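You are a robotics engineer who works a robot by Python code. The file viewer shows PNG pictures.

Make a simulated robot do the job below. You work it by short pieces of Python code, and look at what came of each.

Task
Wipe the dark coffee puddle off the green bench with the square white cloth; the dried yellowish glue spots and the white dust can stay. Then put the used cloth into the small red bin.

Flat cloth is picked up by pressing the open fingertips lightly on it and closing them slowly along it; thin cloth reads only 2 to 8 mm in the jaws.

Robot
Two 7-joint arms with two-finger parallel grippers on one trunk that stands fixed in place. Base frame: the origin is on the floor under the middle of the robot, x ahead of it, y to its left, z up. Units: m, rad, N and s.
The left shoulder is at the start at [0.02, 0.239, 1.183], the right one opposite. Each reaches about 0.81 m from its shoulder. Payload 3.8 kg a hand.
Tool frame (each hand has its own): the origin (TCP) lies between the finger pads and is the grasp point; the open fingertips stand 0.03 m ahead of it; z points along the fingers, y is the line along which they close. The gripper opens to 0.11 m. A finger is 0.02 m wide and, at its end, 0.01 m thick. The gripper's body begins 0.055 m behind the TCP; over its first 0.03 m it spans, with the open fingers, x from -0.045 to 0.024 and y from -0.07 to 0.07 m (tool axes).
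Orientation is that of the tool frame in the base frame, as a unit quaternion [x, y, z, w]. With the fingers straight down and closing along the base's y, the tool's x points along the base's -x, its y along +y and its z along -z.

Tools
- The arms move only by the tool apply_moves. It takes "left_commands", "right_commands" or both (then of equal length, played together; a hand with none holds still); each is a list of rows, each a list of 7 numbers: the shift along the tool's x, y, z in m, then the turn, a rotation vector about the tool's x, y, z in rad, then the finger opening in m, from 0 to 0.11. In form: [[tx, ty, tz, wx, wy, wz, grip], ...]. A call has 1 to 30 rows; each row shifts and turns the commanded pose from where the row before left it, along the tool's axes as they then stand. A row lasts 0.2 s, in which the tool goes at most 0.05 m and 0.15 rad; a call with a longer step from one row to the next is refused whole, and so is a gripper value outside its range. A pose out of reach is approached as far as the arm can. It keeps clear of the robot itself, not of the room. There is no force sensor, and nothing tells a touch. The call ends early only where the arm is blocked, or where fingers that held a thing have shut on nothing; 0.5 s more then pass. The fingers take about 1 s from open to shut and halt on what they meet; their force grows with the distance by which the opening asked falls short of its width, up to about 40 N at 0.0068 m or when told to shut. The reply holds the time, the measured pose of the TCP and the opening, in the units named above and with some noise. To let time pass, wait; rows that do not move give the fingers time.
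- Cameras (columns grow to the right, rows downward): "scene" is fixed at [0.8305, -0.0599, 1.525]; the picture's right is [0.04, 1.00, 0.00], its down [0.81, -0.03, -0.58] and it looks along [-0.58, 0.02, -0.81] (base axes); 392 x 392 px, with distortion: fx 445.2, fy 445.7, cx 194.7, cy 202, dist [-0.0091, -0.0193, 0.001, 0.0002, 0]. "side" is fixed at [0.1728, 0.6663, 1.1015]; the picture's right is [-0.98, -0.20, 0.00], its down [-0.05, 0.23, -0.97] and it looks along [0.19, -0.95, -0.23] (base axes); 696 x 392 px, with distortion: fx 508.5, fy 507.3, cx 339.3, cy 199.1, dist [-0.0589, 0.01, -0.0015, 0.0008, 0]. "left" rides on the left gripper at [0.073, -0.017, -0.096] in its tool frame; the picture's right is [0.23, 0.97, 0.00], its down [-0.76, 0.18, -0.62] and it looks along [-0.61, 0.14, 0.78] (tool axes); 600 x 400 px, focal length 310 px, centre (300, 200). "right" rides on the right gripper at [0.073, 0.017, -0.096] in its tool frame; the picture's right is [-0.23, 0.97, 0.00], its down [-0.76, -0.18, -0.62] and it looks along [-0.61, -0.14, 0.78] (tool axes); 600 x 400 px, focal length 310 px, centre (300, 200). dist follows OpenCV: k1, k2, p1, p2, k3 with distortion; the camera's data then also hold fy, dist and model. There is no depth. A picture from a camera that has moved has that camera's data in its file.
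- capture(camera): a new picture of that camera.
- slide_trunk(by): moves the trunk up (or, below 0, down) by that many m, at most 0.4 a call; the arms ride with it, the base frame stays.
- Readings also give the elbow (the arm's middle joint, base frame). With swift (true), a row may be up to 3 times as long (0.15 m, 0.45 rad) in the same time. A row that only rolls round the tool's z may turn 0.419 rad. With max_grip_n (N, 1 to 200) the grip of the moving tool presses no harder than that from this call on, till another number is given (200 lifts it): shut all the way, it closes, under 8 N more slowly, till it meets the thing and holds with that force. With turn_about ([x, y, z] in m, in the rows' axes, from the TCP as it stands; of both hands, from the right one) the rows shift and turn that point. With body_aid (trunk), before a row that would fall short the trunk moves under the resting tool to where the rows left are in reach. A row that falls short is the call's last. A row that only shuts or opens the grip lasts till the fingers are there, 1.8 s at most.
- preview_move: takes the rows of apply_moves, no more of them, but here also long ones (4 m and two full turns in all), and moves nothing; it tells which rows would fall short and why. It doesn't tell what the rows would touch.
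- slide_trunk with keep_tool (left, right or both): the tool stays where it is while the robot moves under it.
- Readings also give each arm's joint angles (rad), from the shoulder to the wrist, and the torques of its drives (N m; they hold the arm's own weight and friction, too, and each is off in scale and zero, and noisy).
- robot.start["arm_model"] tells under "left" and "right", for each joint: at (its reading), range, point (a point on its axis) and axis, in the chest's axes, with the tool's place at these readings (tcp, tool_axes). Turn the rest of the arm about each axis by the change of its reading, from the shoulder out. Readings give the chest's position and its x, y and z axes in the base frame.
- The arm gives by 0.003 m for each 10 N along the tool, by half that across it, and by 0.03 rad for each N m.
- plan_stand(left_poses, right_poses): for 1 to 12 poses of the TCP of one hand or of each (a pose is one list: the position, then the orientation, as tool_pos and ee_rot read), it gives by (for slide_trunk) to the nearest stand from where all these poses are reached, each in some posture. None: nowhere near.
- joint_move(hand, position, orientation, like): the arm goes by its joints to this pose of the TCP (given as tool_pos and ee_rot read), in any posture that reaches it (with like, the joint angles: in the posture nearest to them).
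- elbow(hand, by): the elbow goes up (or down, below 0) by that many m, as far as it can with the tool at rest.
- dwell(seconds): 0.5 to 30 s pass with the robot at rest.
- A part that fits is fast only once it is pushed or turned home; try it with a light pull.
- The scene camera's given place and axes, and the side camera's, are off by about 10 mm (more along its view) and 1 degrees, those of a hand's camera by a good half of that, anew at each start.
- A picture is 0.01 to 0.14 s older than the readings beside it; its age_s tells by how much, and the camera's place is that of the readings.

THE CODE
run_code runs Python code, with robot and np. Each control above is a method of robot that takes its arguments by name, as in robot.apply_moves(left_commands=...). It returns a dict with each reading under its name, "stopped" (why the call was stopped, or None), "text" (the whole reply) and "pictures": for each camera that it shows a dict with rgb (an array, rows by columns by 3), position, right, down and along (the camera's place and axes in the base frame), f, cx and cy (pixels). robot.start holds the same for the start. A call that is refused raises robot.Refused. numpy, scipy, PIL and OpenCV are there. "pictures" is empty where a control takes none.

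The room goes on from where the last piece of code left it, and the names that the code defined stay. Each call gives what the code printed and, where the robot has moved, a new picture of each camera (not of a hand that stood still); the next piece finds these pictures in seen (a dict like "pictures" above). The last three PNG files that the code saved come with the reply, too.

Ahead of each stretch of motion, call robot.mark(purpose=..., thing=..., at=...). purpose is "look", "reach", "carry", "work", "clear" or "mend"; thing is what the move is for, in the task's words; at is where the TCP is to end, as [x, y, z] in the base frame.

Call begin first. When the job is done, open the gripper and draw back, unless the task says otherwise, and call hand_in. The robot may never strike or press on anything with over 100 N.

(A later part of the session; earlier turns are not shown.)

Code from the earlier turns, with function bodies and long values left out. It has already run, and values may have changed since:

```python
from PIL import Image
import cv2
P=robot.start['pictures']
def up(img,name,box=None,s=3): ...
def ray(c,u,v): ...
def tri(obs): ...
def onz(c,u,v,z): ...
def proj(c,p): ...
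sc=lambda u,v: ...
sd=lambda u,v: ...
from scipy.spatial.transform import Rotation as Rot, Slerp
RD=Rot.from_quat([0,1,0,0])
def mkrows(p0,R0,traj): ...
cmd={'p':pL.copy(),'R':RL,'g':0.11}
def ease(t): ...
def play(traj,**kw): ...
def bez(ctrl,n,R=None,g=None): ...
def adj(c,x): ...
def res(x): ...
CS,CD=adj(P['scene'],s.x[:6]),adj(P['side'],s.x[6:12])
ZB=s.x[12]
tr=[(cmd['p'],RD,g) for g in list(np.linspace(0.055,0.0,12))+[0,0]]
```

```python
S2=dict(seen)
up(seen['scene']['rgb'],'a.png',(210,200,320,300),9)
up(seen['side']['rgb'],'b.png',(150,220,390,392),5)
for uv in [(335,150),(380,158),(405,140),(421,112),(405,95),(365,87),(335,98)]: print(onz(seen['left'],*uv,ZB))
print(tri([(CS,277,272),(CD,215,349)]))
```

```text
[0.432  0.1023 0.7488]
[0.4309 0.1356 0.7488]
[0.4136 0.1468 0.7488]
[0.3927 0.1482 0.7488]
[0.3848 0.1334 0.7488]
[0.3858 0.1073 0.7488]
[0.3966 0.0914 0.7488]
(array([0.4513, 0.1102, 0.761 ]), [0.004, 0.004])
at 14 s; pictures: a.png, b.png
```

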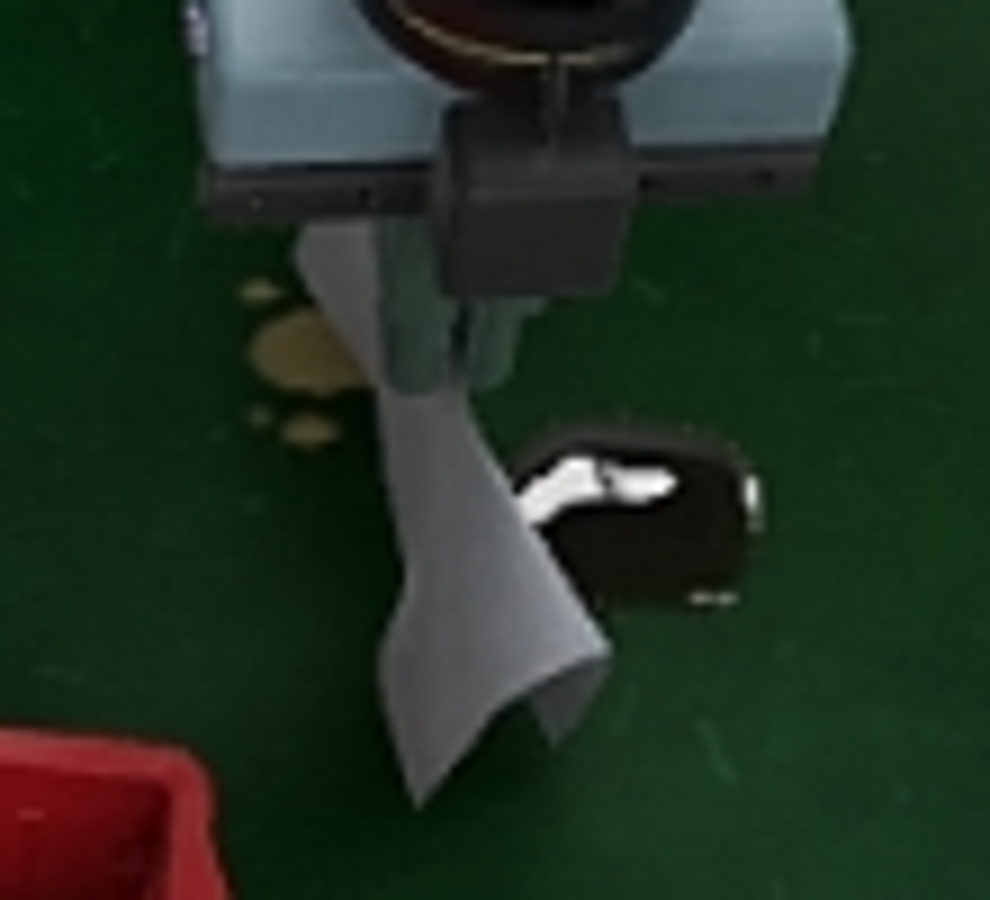

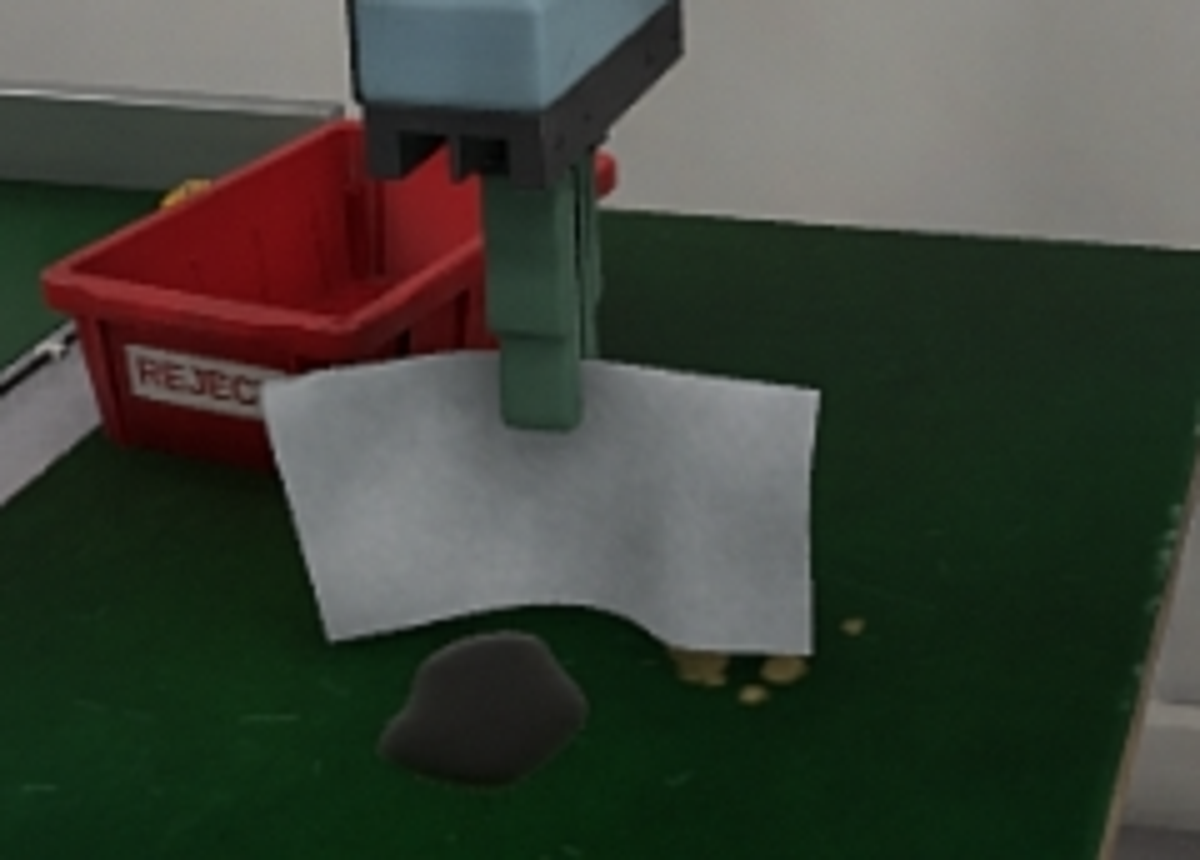

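```python
from scipy.interpolate import PchipInterpolator
def path(keys,R=None,g=None):
    t=[0]+[k[0] for k in keys];Q=np.array([cmd['p']]+[k[1] for k in keys])
    f=PchipInterpolator([-1]+t+[t[-1]+1],np.vstack([Q[0],Q,Q[-1]]))
    return [(f(i),cmd['R'] if R is None else R,cmd['g'] if g is None else g) for i in range(1,t[-1]+1)]
robot.mark(purpose='work',thing='wipe the dark coffee puddle with the cloth',at=[.409,.20,.781])
r=play(path([(10,[.409,.088,.781]),(30,[.409,.20,.781])]))
```

```text
stopped None cmd [0.409 0.2   0.781] pos [0.4111, 0.1998, 0.7821] rot [0.0, 1.0, -0.002, 0.0] w 0.0021 tq [12.78, 3.31, 4.63, 0.52, -0.06, -0.43, 0.11] chest [0.0012, -0.0, 1.1822]
at 20 s; pictures: scene, left, side
```

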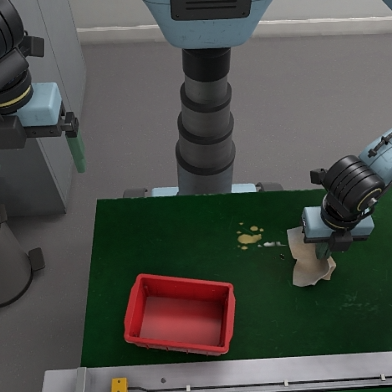

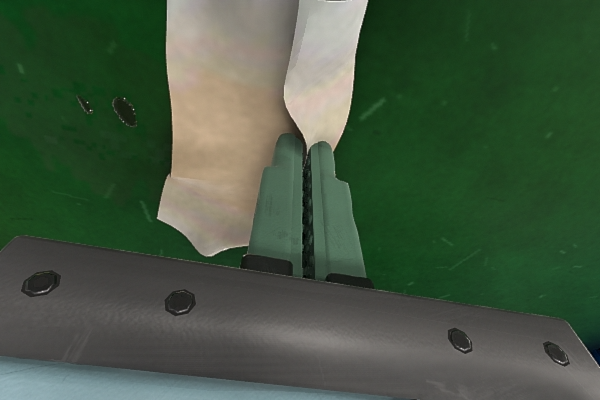

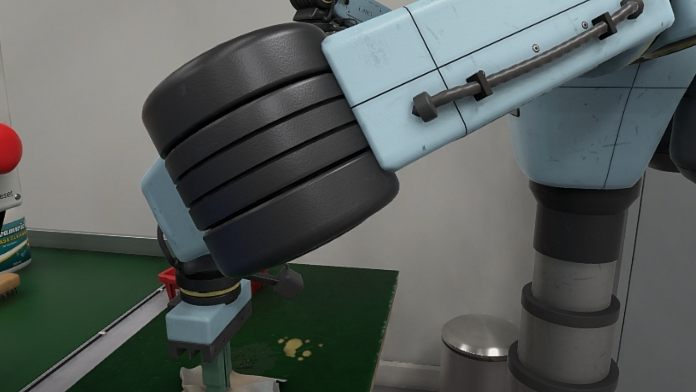

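```python
S3=dict(seen)
def gain(img,k): return np.clip(np.asarray(img,float)*k,0,255)
up(gain(seen['scene']['rgb'],2),'a.png',(220,200,350,300),8)
up(gain(seen['side']['rgb'],2),'b.png',(170,310,350,392),6)
up(gain(seen['left']['rgb'],2),'c.png',(0,0,300,250),4)
for uv in [(85,104),(124,110),(116,97),(133,125),(25,110),(30,150),(80,170),(50,70),(150,170),(170,110),(168,10)]: print(uv,onz(seen['left'],*uv,ZB))
for uv in [(259,246),(268,244),(283,244),(282,256)]: print(uv,onz(CS,*uv,ZB))
```

```text
(85, 104) [0.4066 0.1048 0.7488]
(124, 110) [0.4056 0.1207 0.7488]
(116, 97) [0.4003 0.1181 0.7488]
(133, 125) [0.4119 0.1238 0.7488]
(25, 110) [0.4154 0.079  0.7488]
(30, 150) [0.4365 0.0752 0.7488]
(80, 170) [0.443  0.0959 0.7488]
(50, 70) [0.3949 0.0938 0.7488]
(150, 170) [0.435  0.1296 0.7488]
(170, 110) [0.401  0.1401 0.7488]
(168, 10) [0.3629 0.1403 0.7488]
(259, 246) [0.3827 0.084  0.7488]
(268, 244) [0.379  0.1026 0.7488]
(283, 244) [0.3806 0.1326 0.7488]
(282, 256) [0.4075 0.1262 0.7488]
at 20 s; pictures: a.png, b.png, c.png
```

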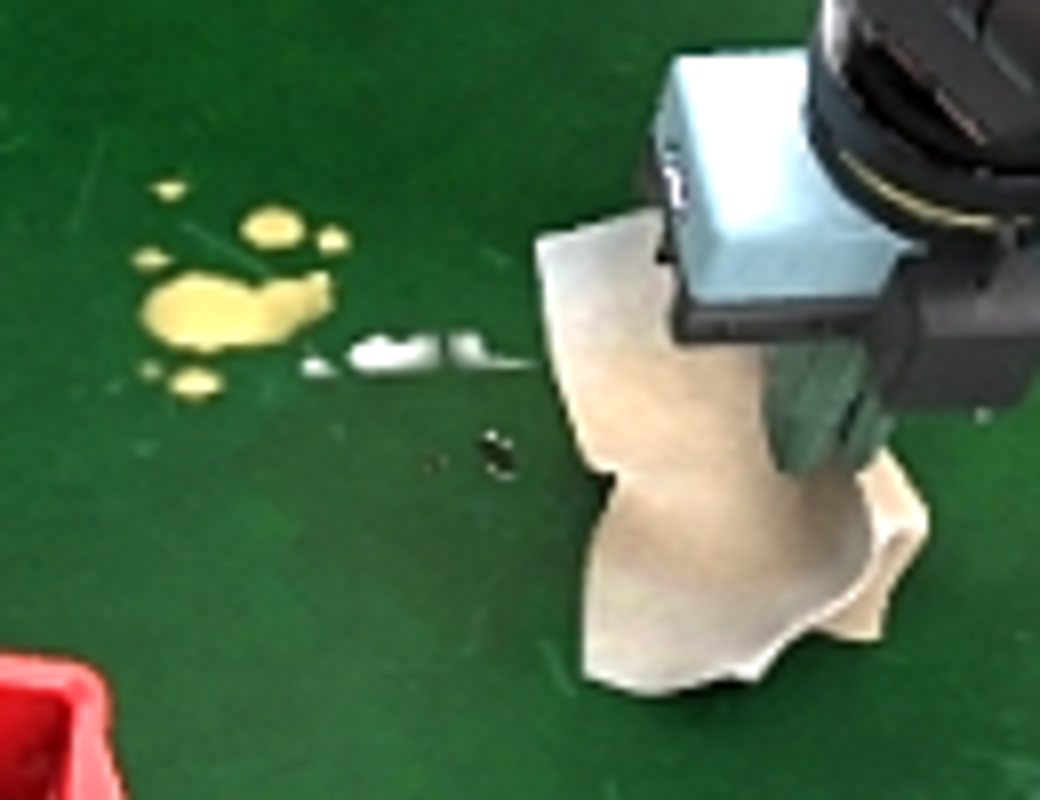

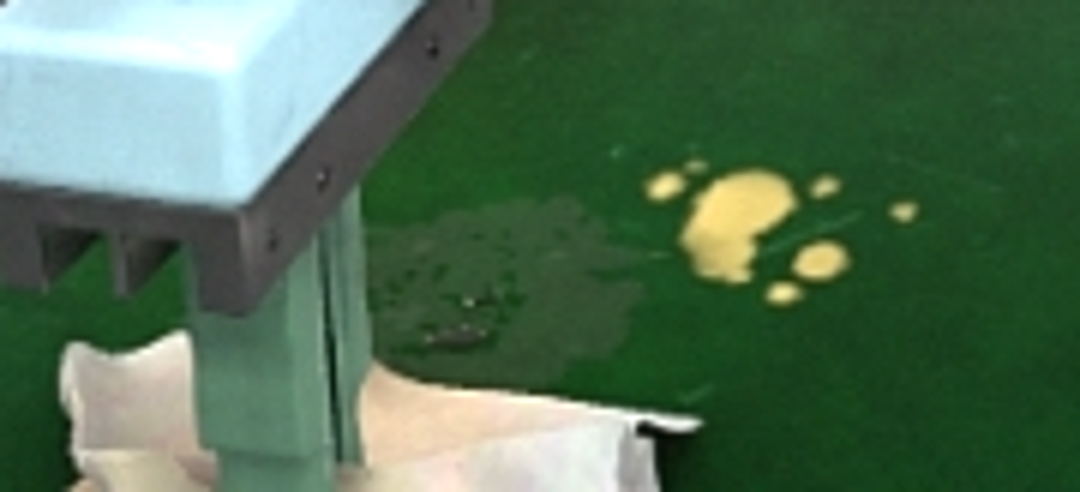

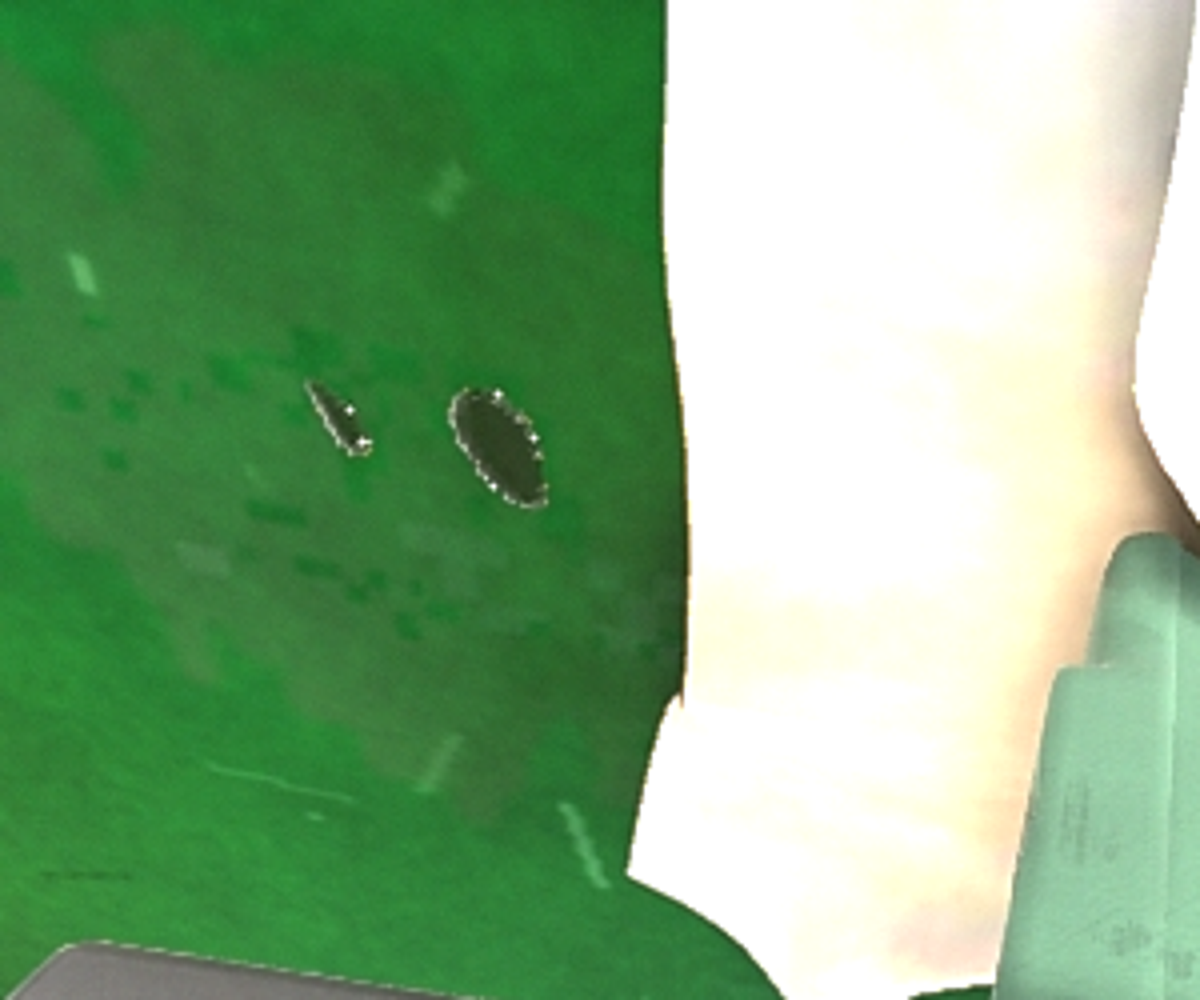

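```python
robot.mark(purpose='work',thing='wipe the dark coffee puddle with the cloth',at=[.40,.055,.781])
r=play(path([(8,[.404,.15,.7808]),(28,[.40,.055,.7808])]))
```

```text
stopped None cmd [0.4    0.055  0.7808] pos [0.3999, 0.0575, 0.7818] rot [0.0, 1.0, 0.0, 0.0] w 0.0021 tq [13.22, -1.68, 5.41, 1.8, 0.25, 0.49, 0.19] chest [0.0011, 0.0005, 1.1824]
at 26 s; pictures: scene, left, side
```

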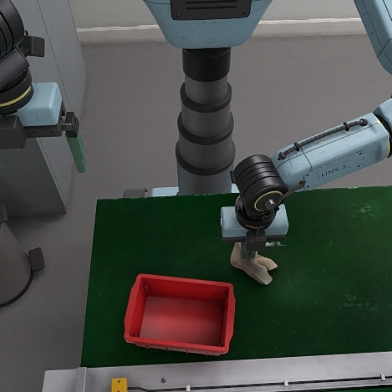

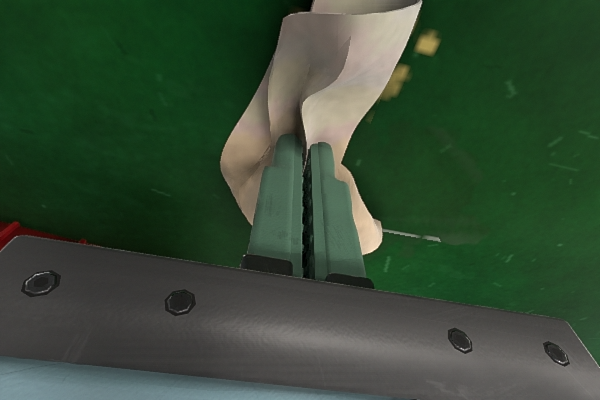

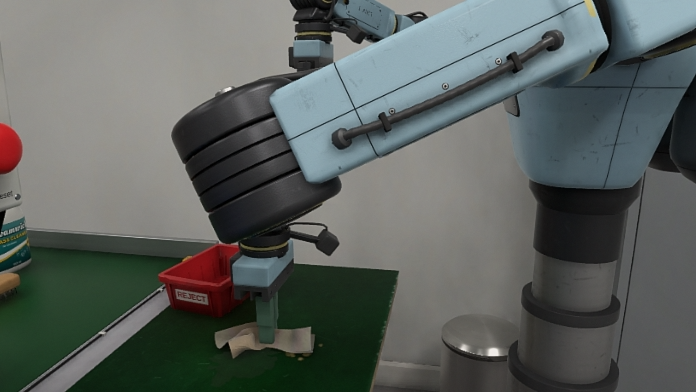

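```python
S4=dict(seen)
up(gain(seen['scene']['rgb'],2),'a.png',(200,200,350,300),7)
up(gain(seen['side']['rgb'],2),'b.png',(150,290,350,392),6)
up(gain(seen['left']['rgb'],1.6),'c.png',(100,0,600,300),2)
```

```text
at 26 s; pictures: a.png, b.png, c.png
```

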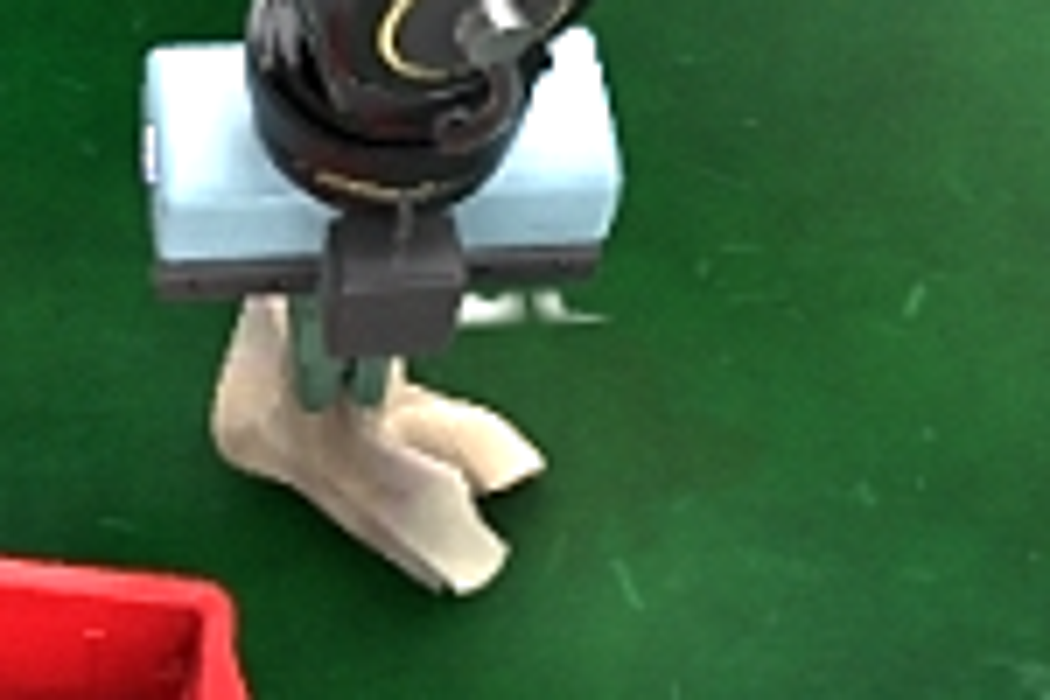

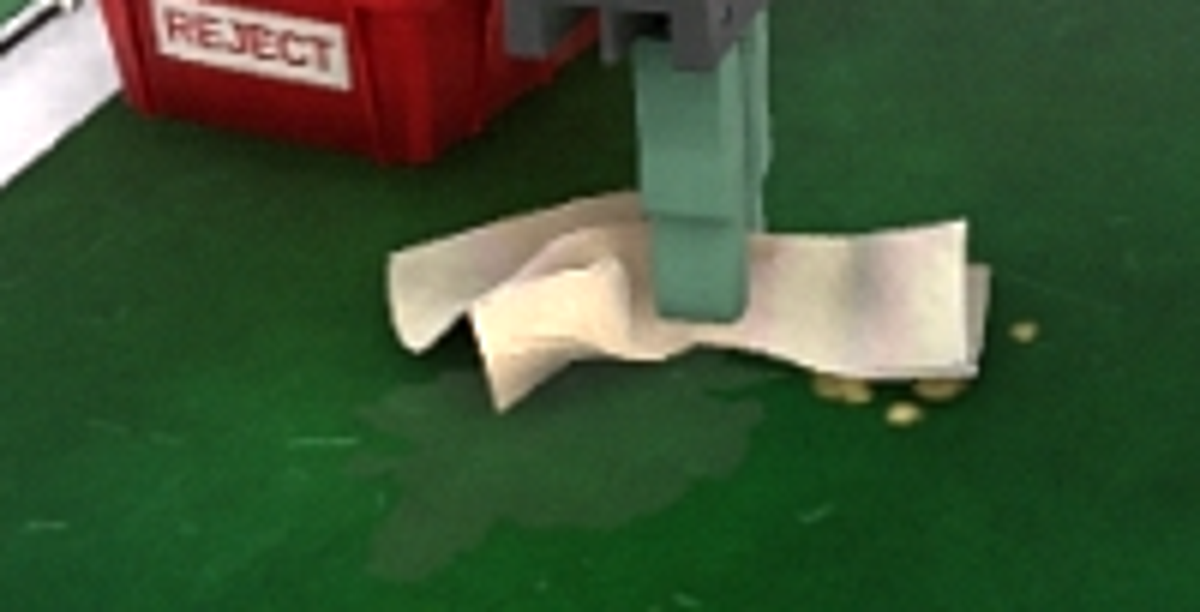

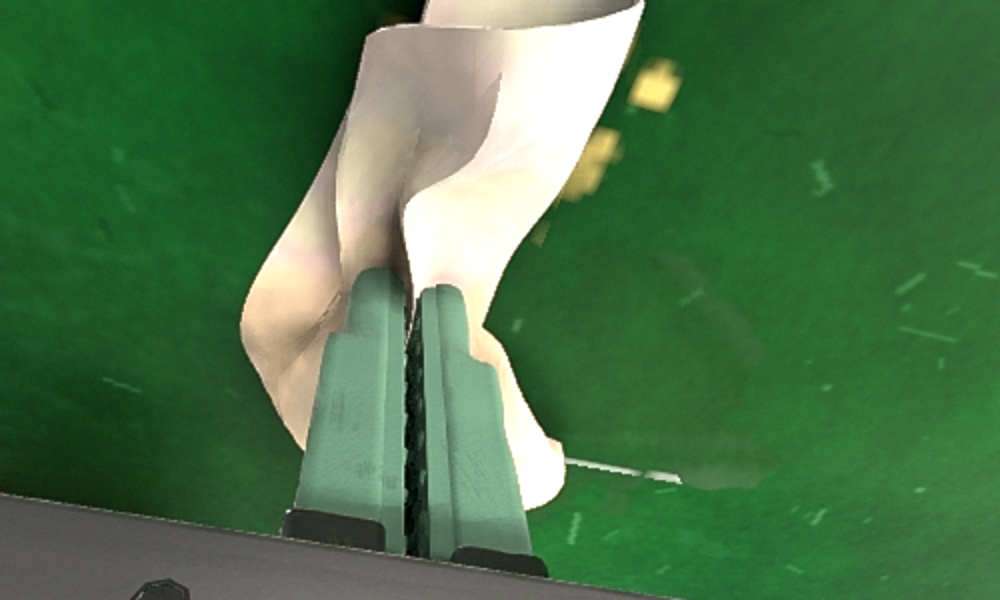

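```python
def avg(cam,n=6):
    L=[robot.capture(camera=cam)['pictures'][cam] for _ in range(n)]
    d=dict(L[-1]);d['rgb']=np.mean([np.asarray(l['rgb'],float) for l in L],0);return d
XS=np.arange(.32,.50,.0005);YS=np.arange(0.0,.26,.0005)
def rect(c,img):
    X,Y=np.meshgrid(XS,YS,indexing='ij');Q=np.stack([X,Y,np.full_like(X,ZB)],-1).reshape(-1,3)-c['position']
    Q=np.stack([Q@c['right'],Q@c['down'],Q@c['along']],-1)
    K=np.array([[c['f'],0,c['cx']],[0,c.get('fy',c['f']),c['cy']],[0,0,1.]])
    uv=cv2.projectPoints(Q,np.zeros(3),np.zeros(3),K,np.array(c.get('dist',np.zeros(5)),float))[0].reshape(*X.shape,2).astype(np.float32)
    return cv2.remap(np.asarray(img,np.float32),uv[...,0],uv[...,1],cv2.INTER_LINEAR)
def grid(im):
    im=np.ascontiguousarray(np.clip(im,0,255).astype(np.uint8))
    for x in np.arange(.34,.5,.02): i=int(round((x-XS[0])/.0005));cv2.line(im,(0,i),(8,i),(255,255,255));cv2.putText(im,'%.2f'%x,(10,i+4),0,.35,(255,255,255))
    for y in np.arange(.04,.26,.02): j=int(round((y-YS[0])/.0005));cv2.line(im,(j,0),(j,8),(255,255,255));cv2.putText(im,'%.2f'%y,(j-12,20),0,.35,(255,255,255))
    return im
def panel(c,img):
    t=rect(c,img);b=cv2.GaussianBlur(t,(0,0),1.5);q=b[...,0]/(b[...,1]+1)
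    h=cv2.applyColorMap(np.clip(q/.8*255,0,255).astype(np.uint8),cv2.COLORMAP_TURBO)[...,::-1]
    return np.hstack([grid(t*2.5),grid(h)])
A4={k:avg(k) for k in('left','side','scene')}
Image.fromarray(np.vstack([panel(S2['left'],S2['left']['rgb']),panel(S3['left'],S3['left']['rgb']),panel(A4['left'],A4['left']['rgb'])])).save('a.png')
Image.fromarray(np.vstack([panel(CD,P['side']['rgb']),panel(CD,S3['side']['rgb']),panel(CD,A4['side']['rgb'])])).save('b.png')
Image.fromarray(np.vstack([panel(CS,P['scene']['rgb']),panel(CS,S3['scene']['rgb']),panel(CS,A4['scene']['rgb'])])).save('c.png')
```

```text
at 26 s; pictures: a.png, b.png, c.png
```

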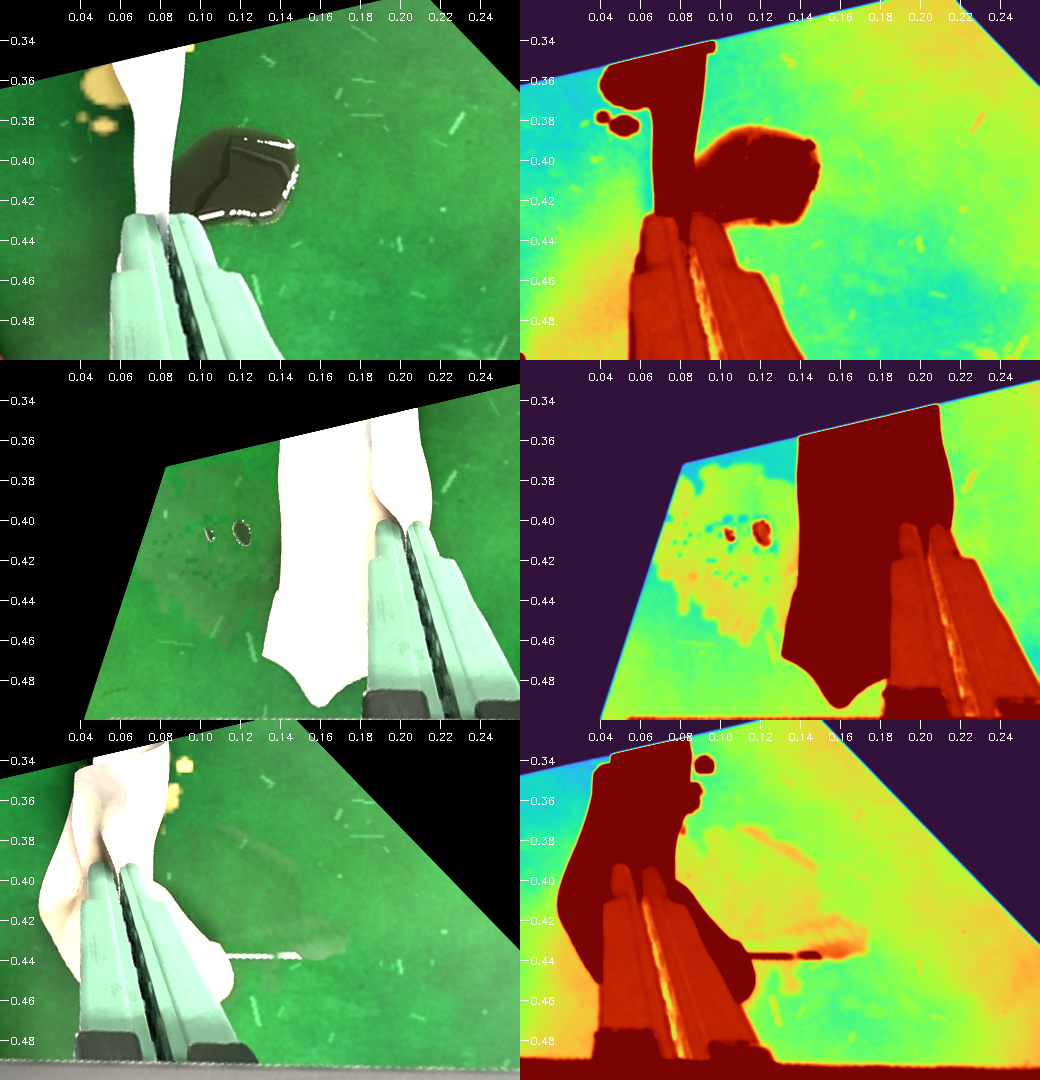

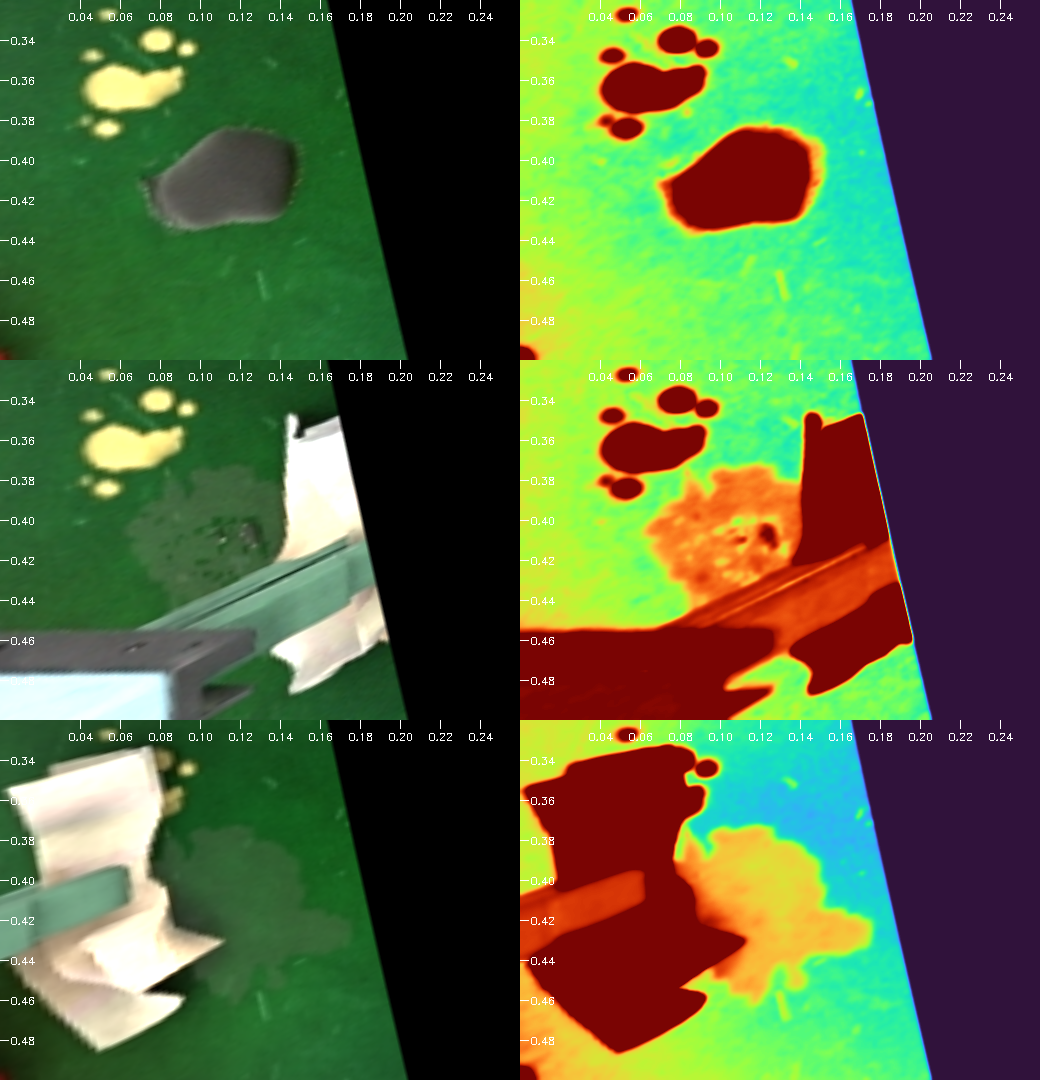

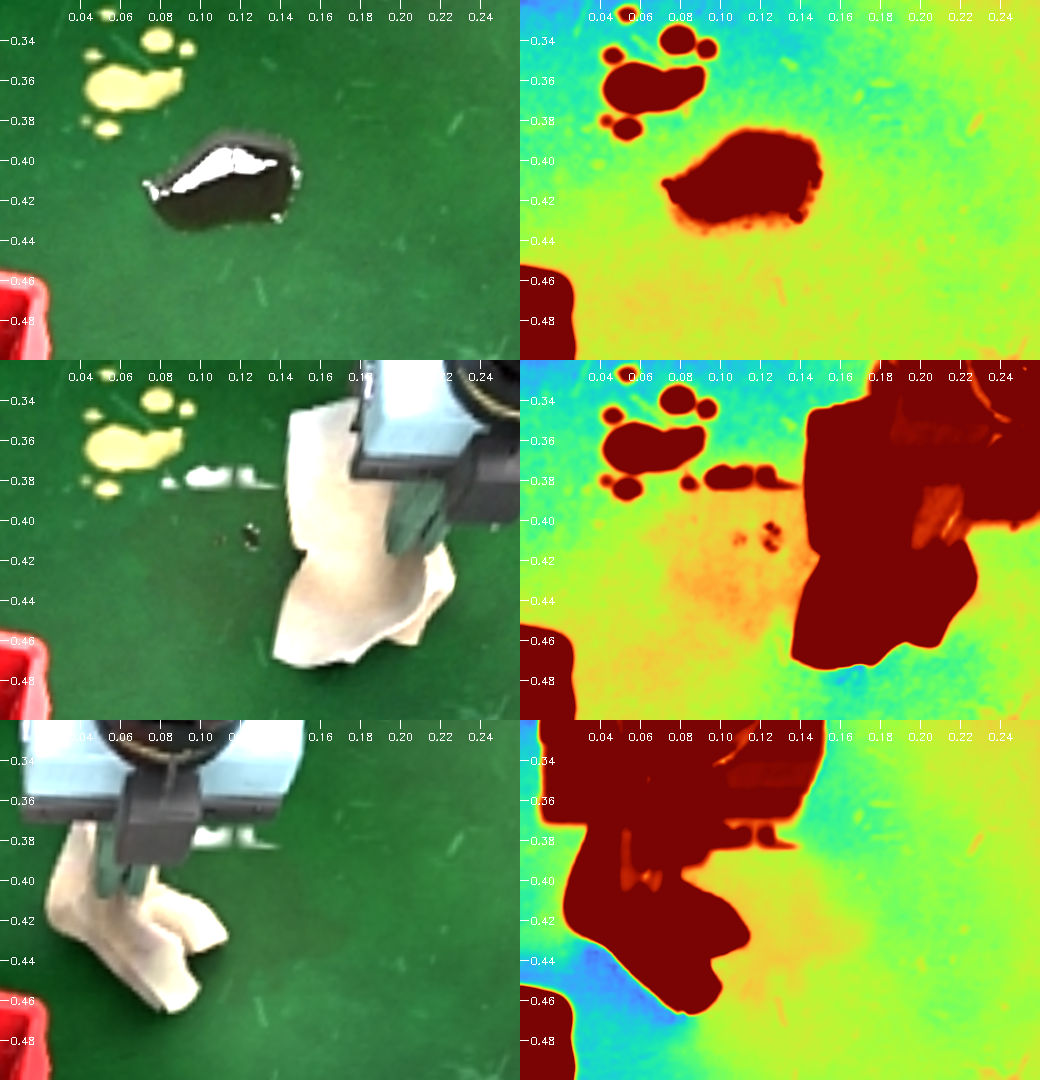

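```python
robot.mark(purpose='work',thing='wipe the rest of the coffee with the cloth',at=[.428,.215,.779])
r=play(path([(5,[.422,.066,.779]),(10,[.428,.095,.779]),(30,[.428,.215,.779])]))
def report():
    A={k:avg(k) for k in('left','side','scene')}
    Image.fromarray(np.vstack([panel(A['left'],A['left']['rgb']),panel(CD,A['side']['rgb']),panel(CS,A['scene']['rgb'])])).save('a.png')
    return A
A5=report()
```

```text
stopped None cmd [0.428 0.215 0.779] pos [0.4289, 0.2133, 0.7807] rot [0.001, 1.0, -0.006, 0.001] w 0.0021 tq [12.46, 4.69, 3.95, -0.47, -0.29, -0.67, 0.17] chest [0.001, -0.0001, 1.1823]
at 32 s; pictures: scene, left, side, a.png
```

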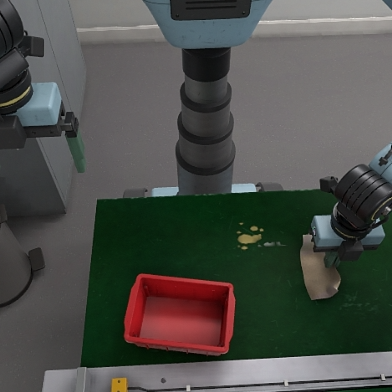

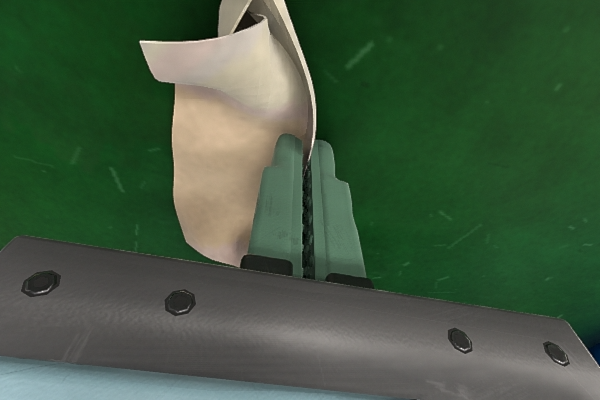

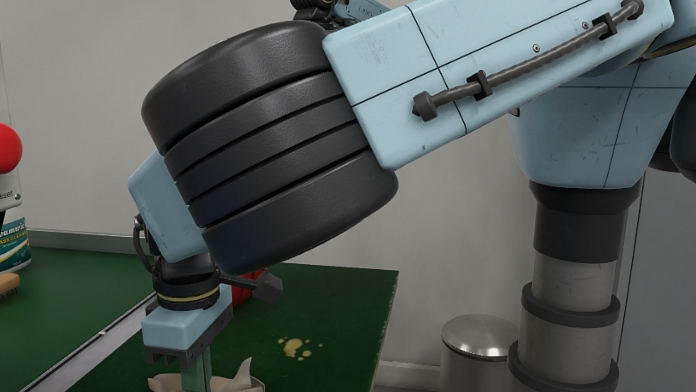

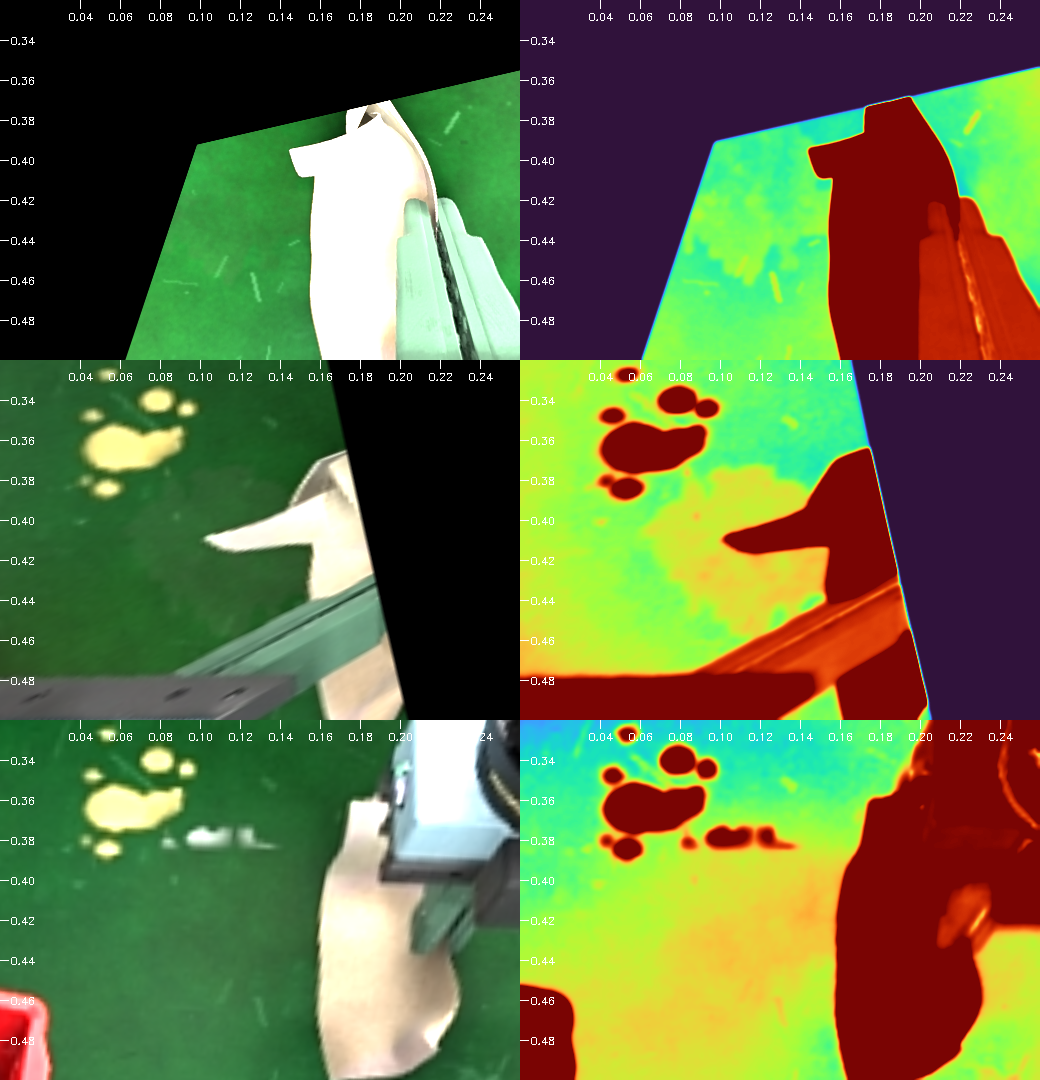

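```python
robot.dwell(seconds=5)
A6=report()
```

```text
at 37 s; pictures: scene, side, a.png
```

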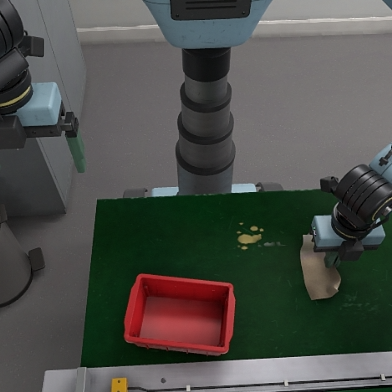

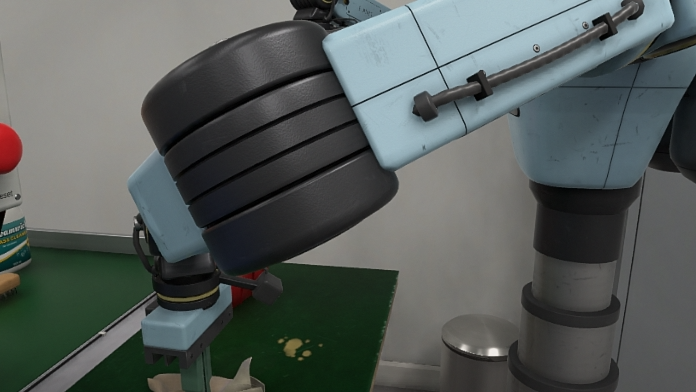

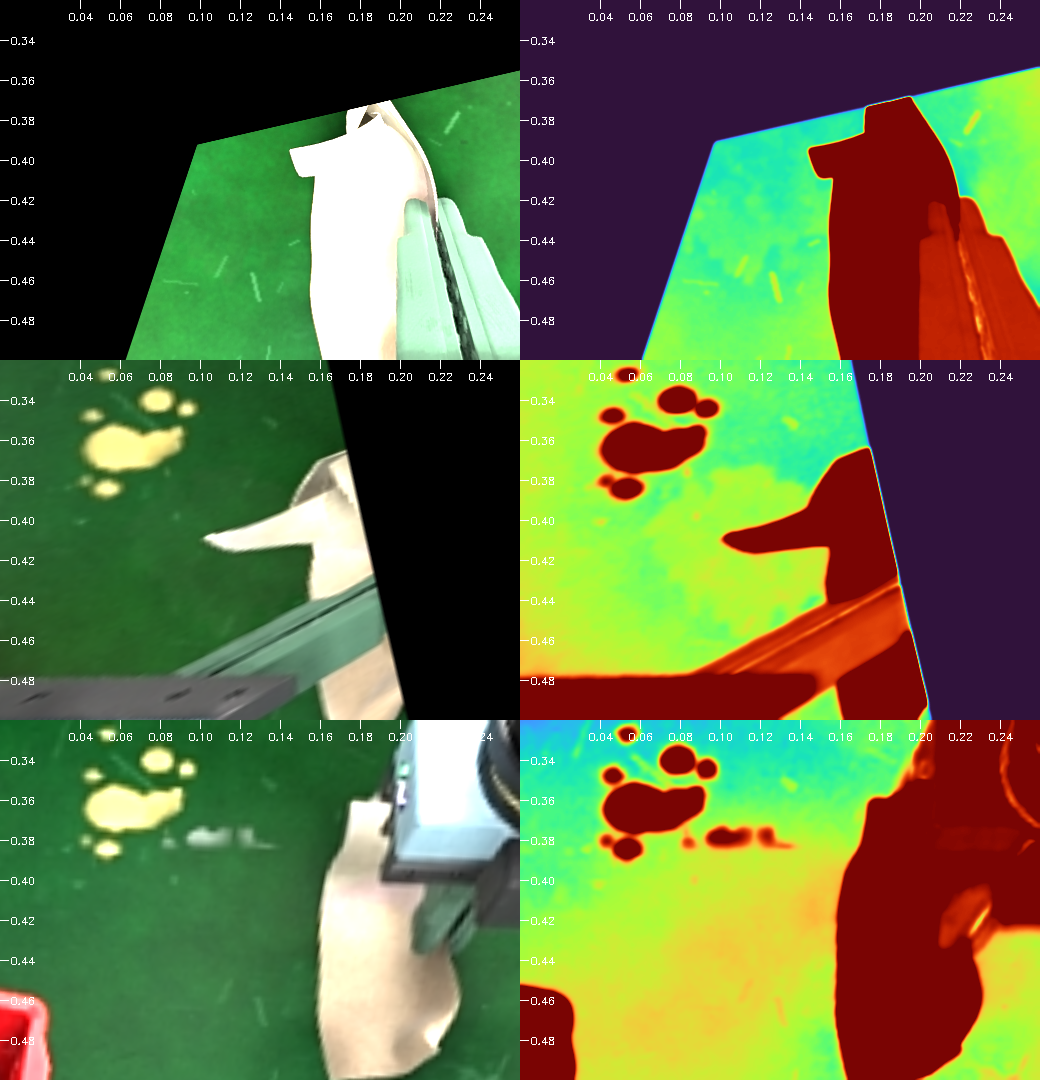

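```python
for a in (81,-99):
    Rb=Rot.from_euler('z',a,degrees=True)*RD
    tr=bez([[.428,.215,.95],[.49,.10,.95],[.532,-.075,.925]],20,Rb)+[([.532,-.075,.82],Rb,0)]
    print(a,robot.preview_move(left_commands=mkrows(cmd['p'],cmd['R'],tr))['text'])
    rows=np.array(mkrows(cmd['p'],cmd['R'],tr[:-1]));print(np.linalg.norm(rows[:,:3],axis=1).max(),np.linalg.norm(rows[:,3:6],axis=1).max())
print(r['text'])
```

```text
81 left hand would fall short: row 21 (row 21: joint 2 at its end (1 is at the shoulder); short by 0.01 m and 0.0 rad; the last pose is in reach with the trunk moved by -0.05 m; with body_aid the robot looks for a place from which the rows are in reach)
0.02944770258243448 0.10567532288512692
-99 left hand would fall short: row 21 (row 21: joint 2 at its end (1 is at the shoulder); short by 0.01 m and 0.0 rad; the last pose is in reach with the trunk moved by -0.05 m; with body_aid the robot looks for a place from which the rows are in reach)
0.029447702582434482 0.12915872797071049
clock: 32.2
left_tool_pos: [0.4289, 0.2133, 0.7807]
left_ee_rot: [0.001, 1.0, -0.006, 0.001]
left_gripper_width: 0.0021
left_joint angles: [1.145, 0.742, -1.644, 1.67, 1.213, -1.241, 0.993]
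left_joint torques: [12.46, 4.69, 3.95, -0.47, -0.29, -0.67, 0.17]
left_elbow: [0.2526, 0.4347, 1.0751]
right_tool_pos: [0.4088, -0.2634, 1.0694]
right_ee_rot: [0.001, 1.0, 0.0, 0.0]
right_gripper_width: 0.11
right_joint angles: [1.527, 0.965, -1.272, 1.95, -1.496, 1.824, -2.15]
right_joint torques: [8.8, 2.58, 8.62, 0.09, 0.07, -0.02, -0.05]
right_elbow: [0.2262, -0.4865, 1.1831]
left joints allow a turn about the tool's z of: [4.014, -2.094]
trunk travel left (down, up): [-0.28, 0.29]
chest position: [0.001, -0.0001, 1.1823]
chest axes: [[1.0, 0.0, 0.0003], [0.0, 1.0, 0.0004], [-0.0003, -0.0004, 1.0]]
at 37 s; pictures: scene, side
```

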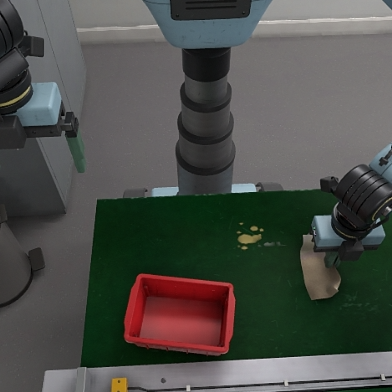

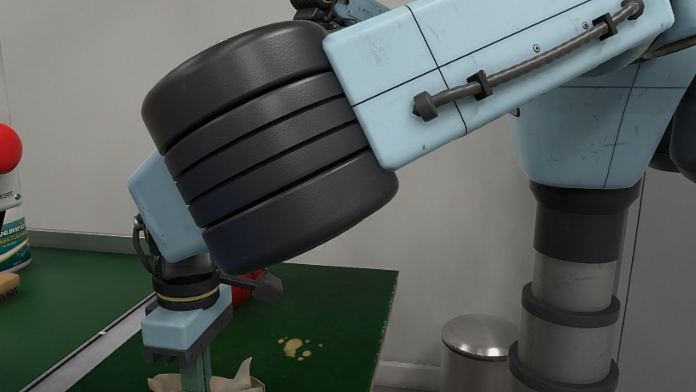

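```python
Rb=Rot.from_rotvec(np.radians(-8)*np.array([0.15,0.988,0]))*Rot.from_euler('z',81,degrees=True)*RD
tr=bez([[.428,.215,.96],[.49,.10,.96],[.532,-.075,.925]],20,Rb)
t=robot.preview_move(left_commands=mkrows(cmd['p'],cmd['R'],tr+[([.532,-.075,.81],Rb,0)]))['text'];print(t)
if 'every row is in reach' in t:
    robot.mark(purpose='carry',thing='used cloth into the small red bin',at=[.532,-.075,.82])
    r=play(tr);print(r['left_joint angles'])
    A7=report()
    up(gain(A7['side']['rgb'],1.5),'b.png',(100,130,400,392),4)
    up(gain(A7['scene']['rgb'],1.5),'c.png',(100,210,280,380),6)
```

```text
every row is in reach
stopped None cmd [ 0.532 -0.075  0.925] pos [0.5332, -0.0751, 0.9244] rot [-0.648, 0.759, -0.052, 0.046] w 0.0021 tq [18.6, -0.87, 4.85, 0.97, 0.03, 0.0, 0.23] chest [0.0013, 0.0002, 1.1827]
[1.368, -0.124, -1.456, 0.923, 1.216, -1.475, 2.456]
at 42 s; pictures: scene, left, side, a.png, b.png, c.png
```

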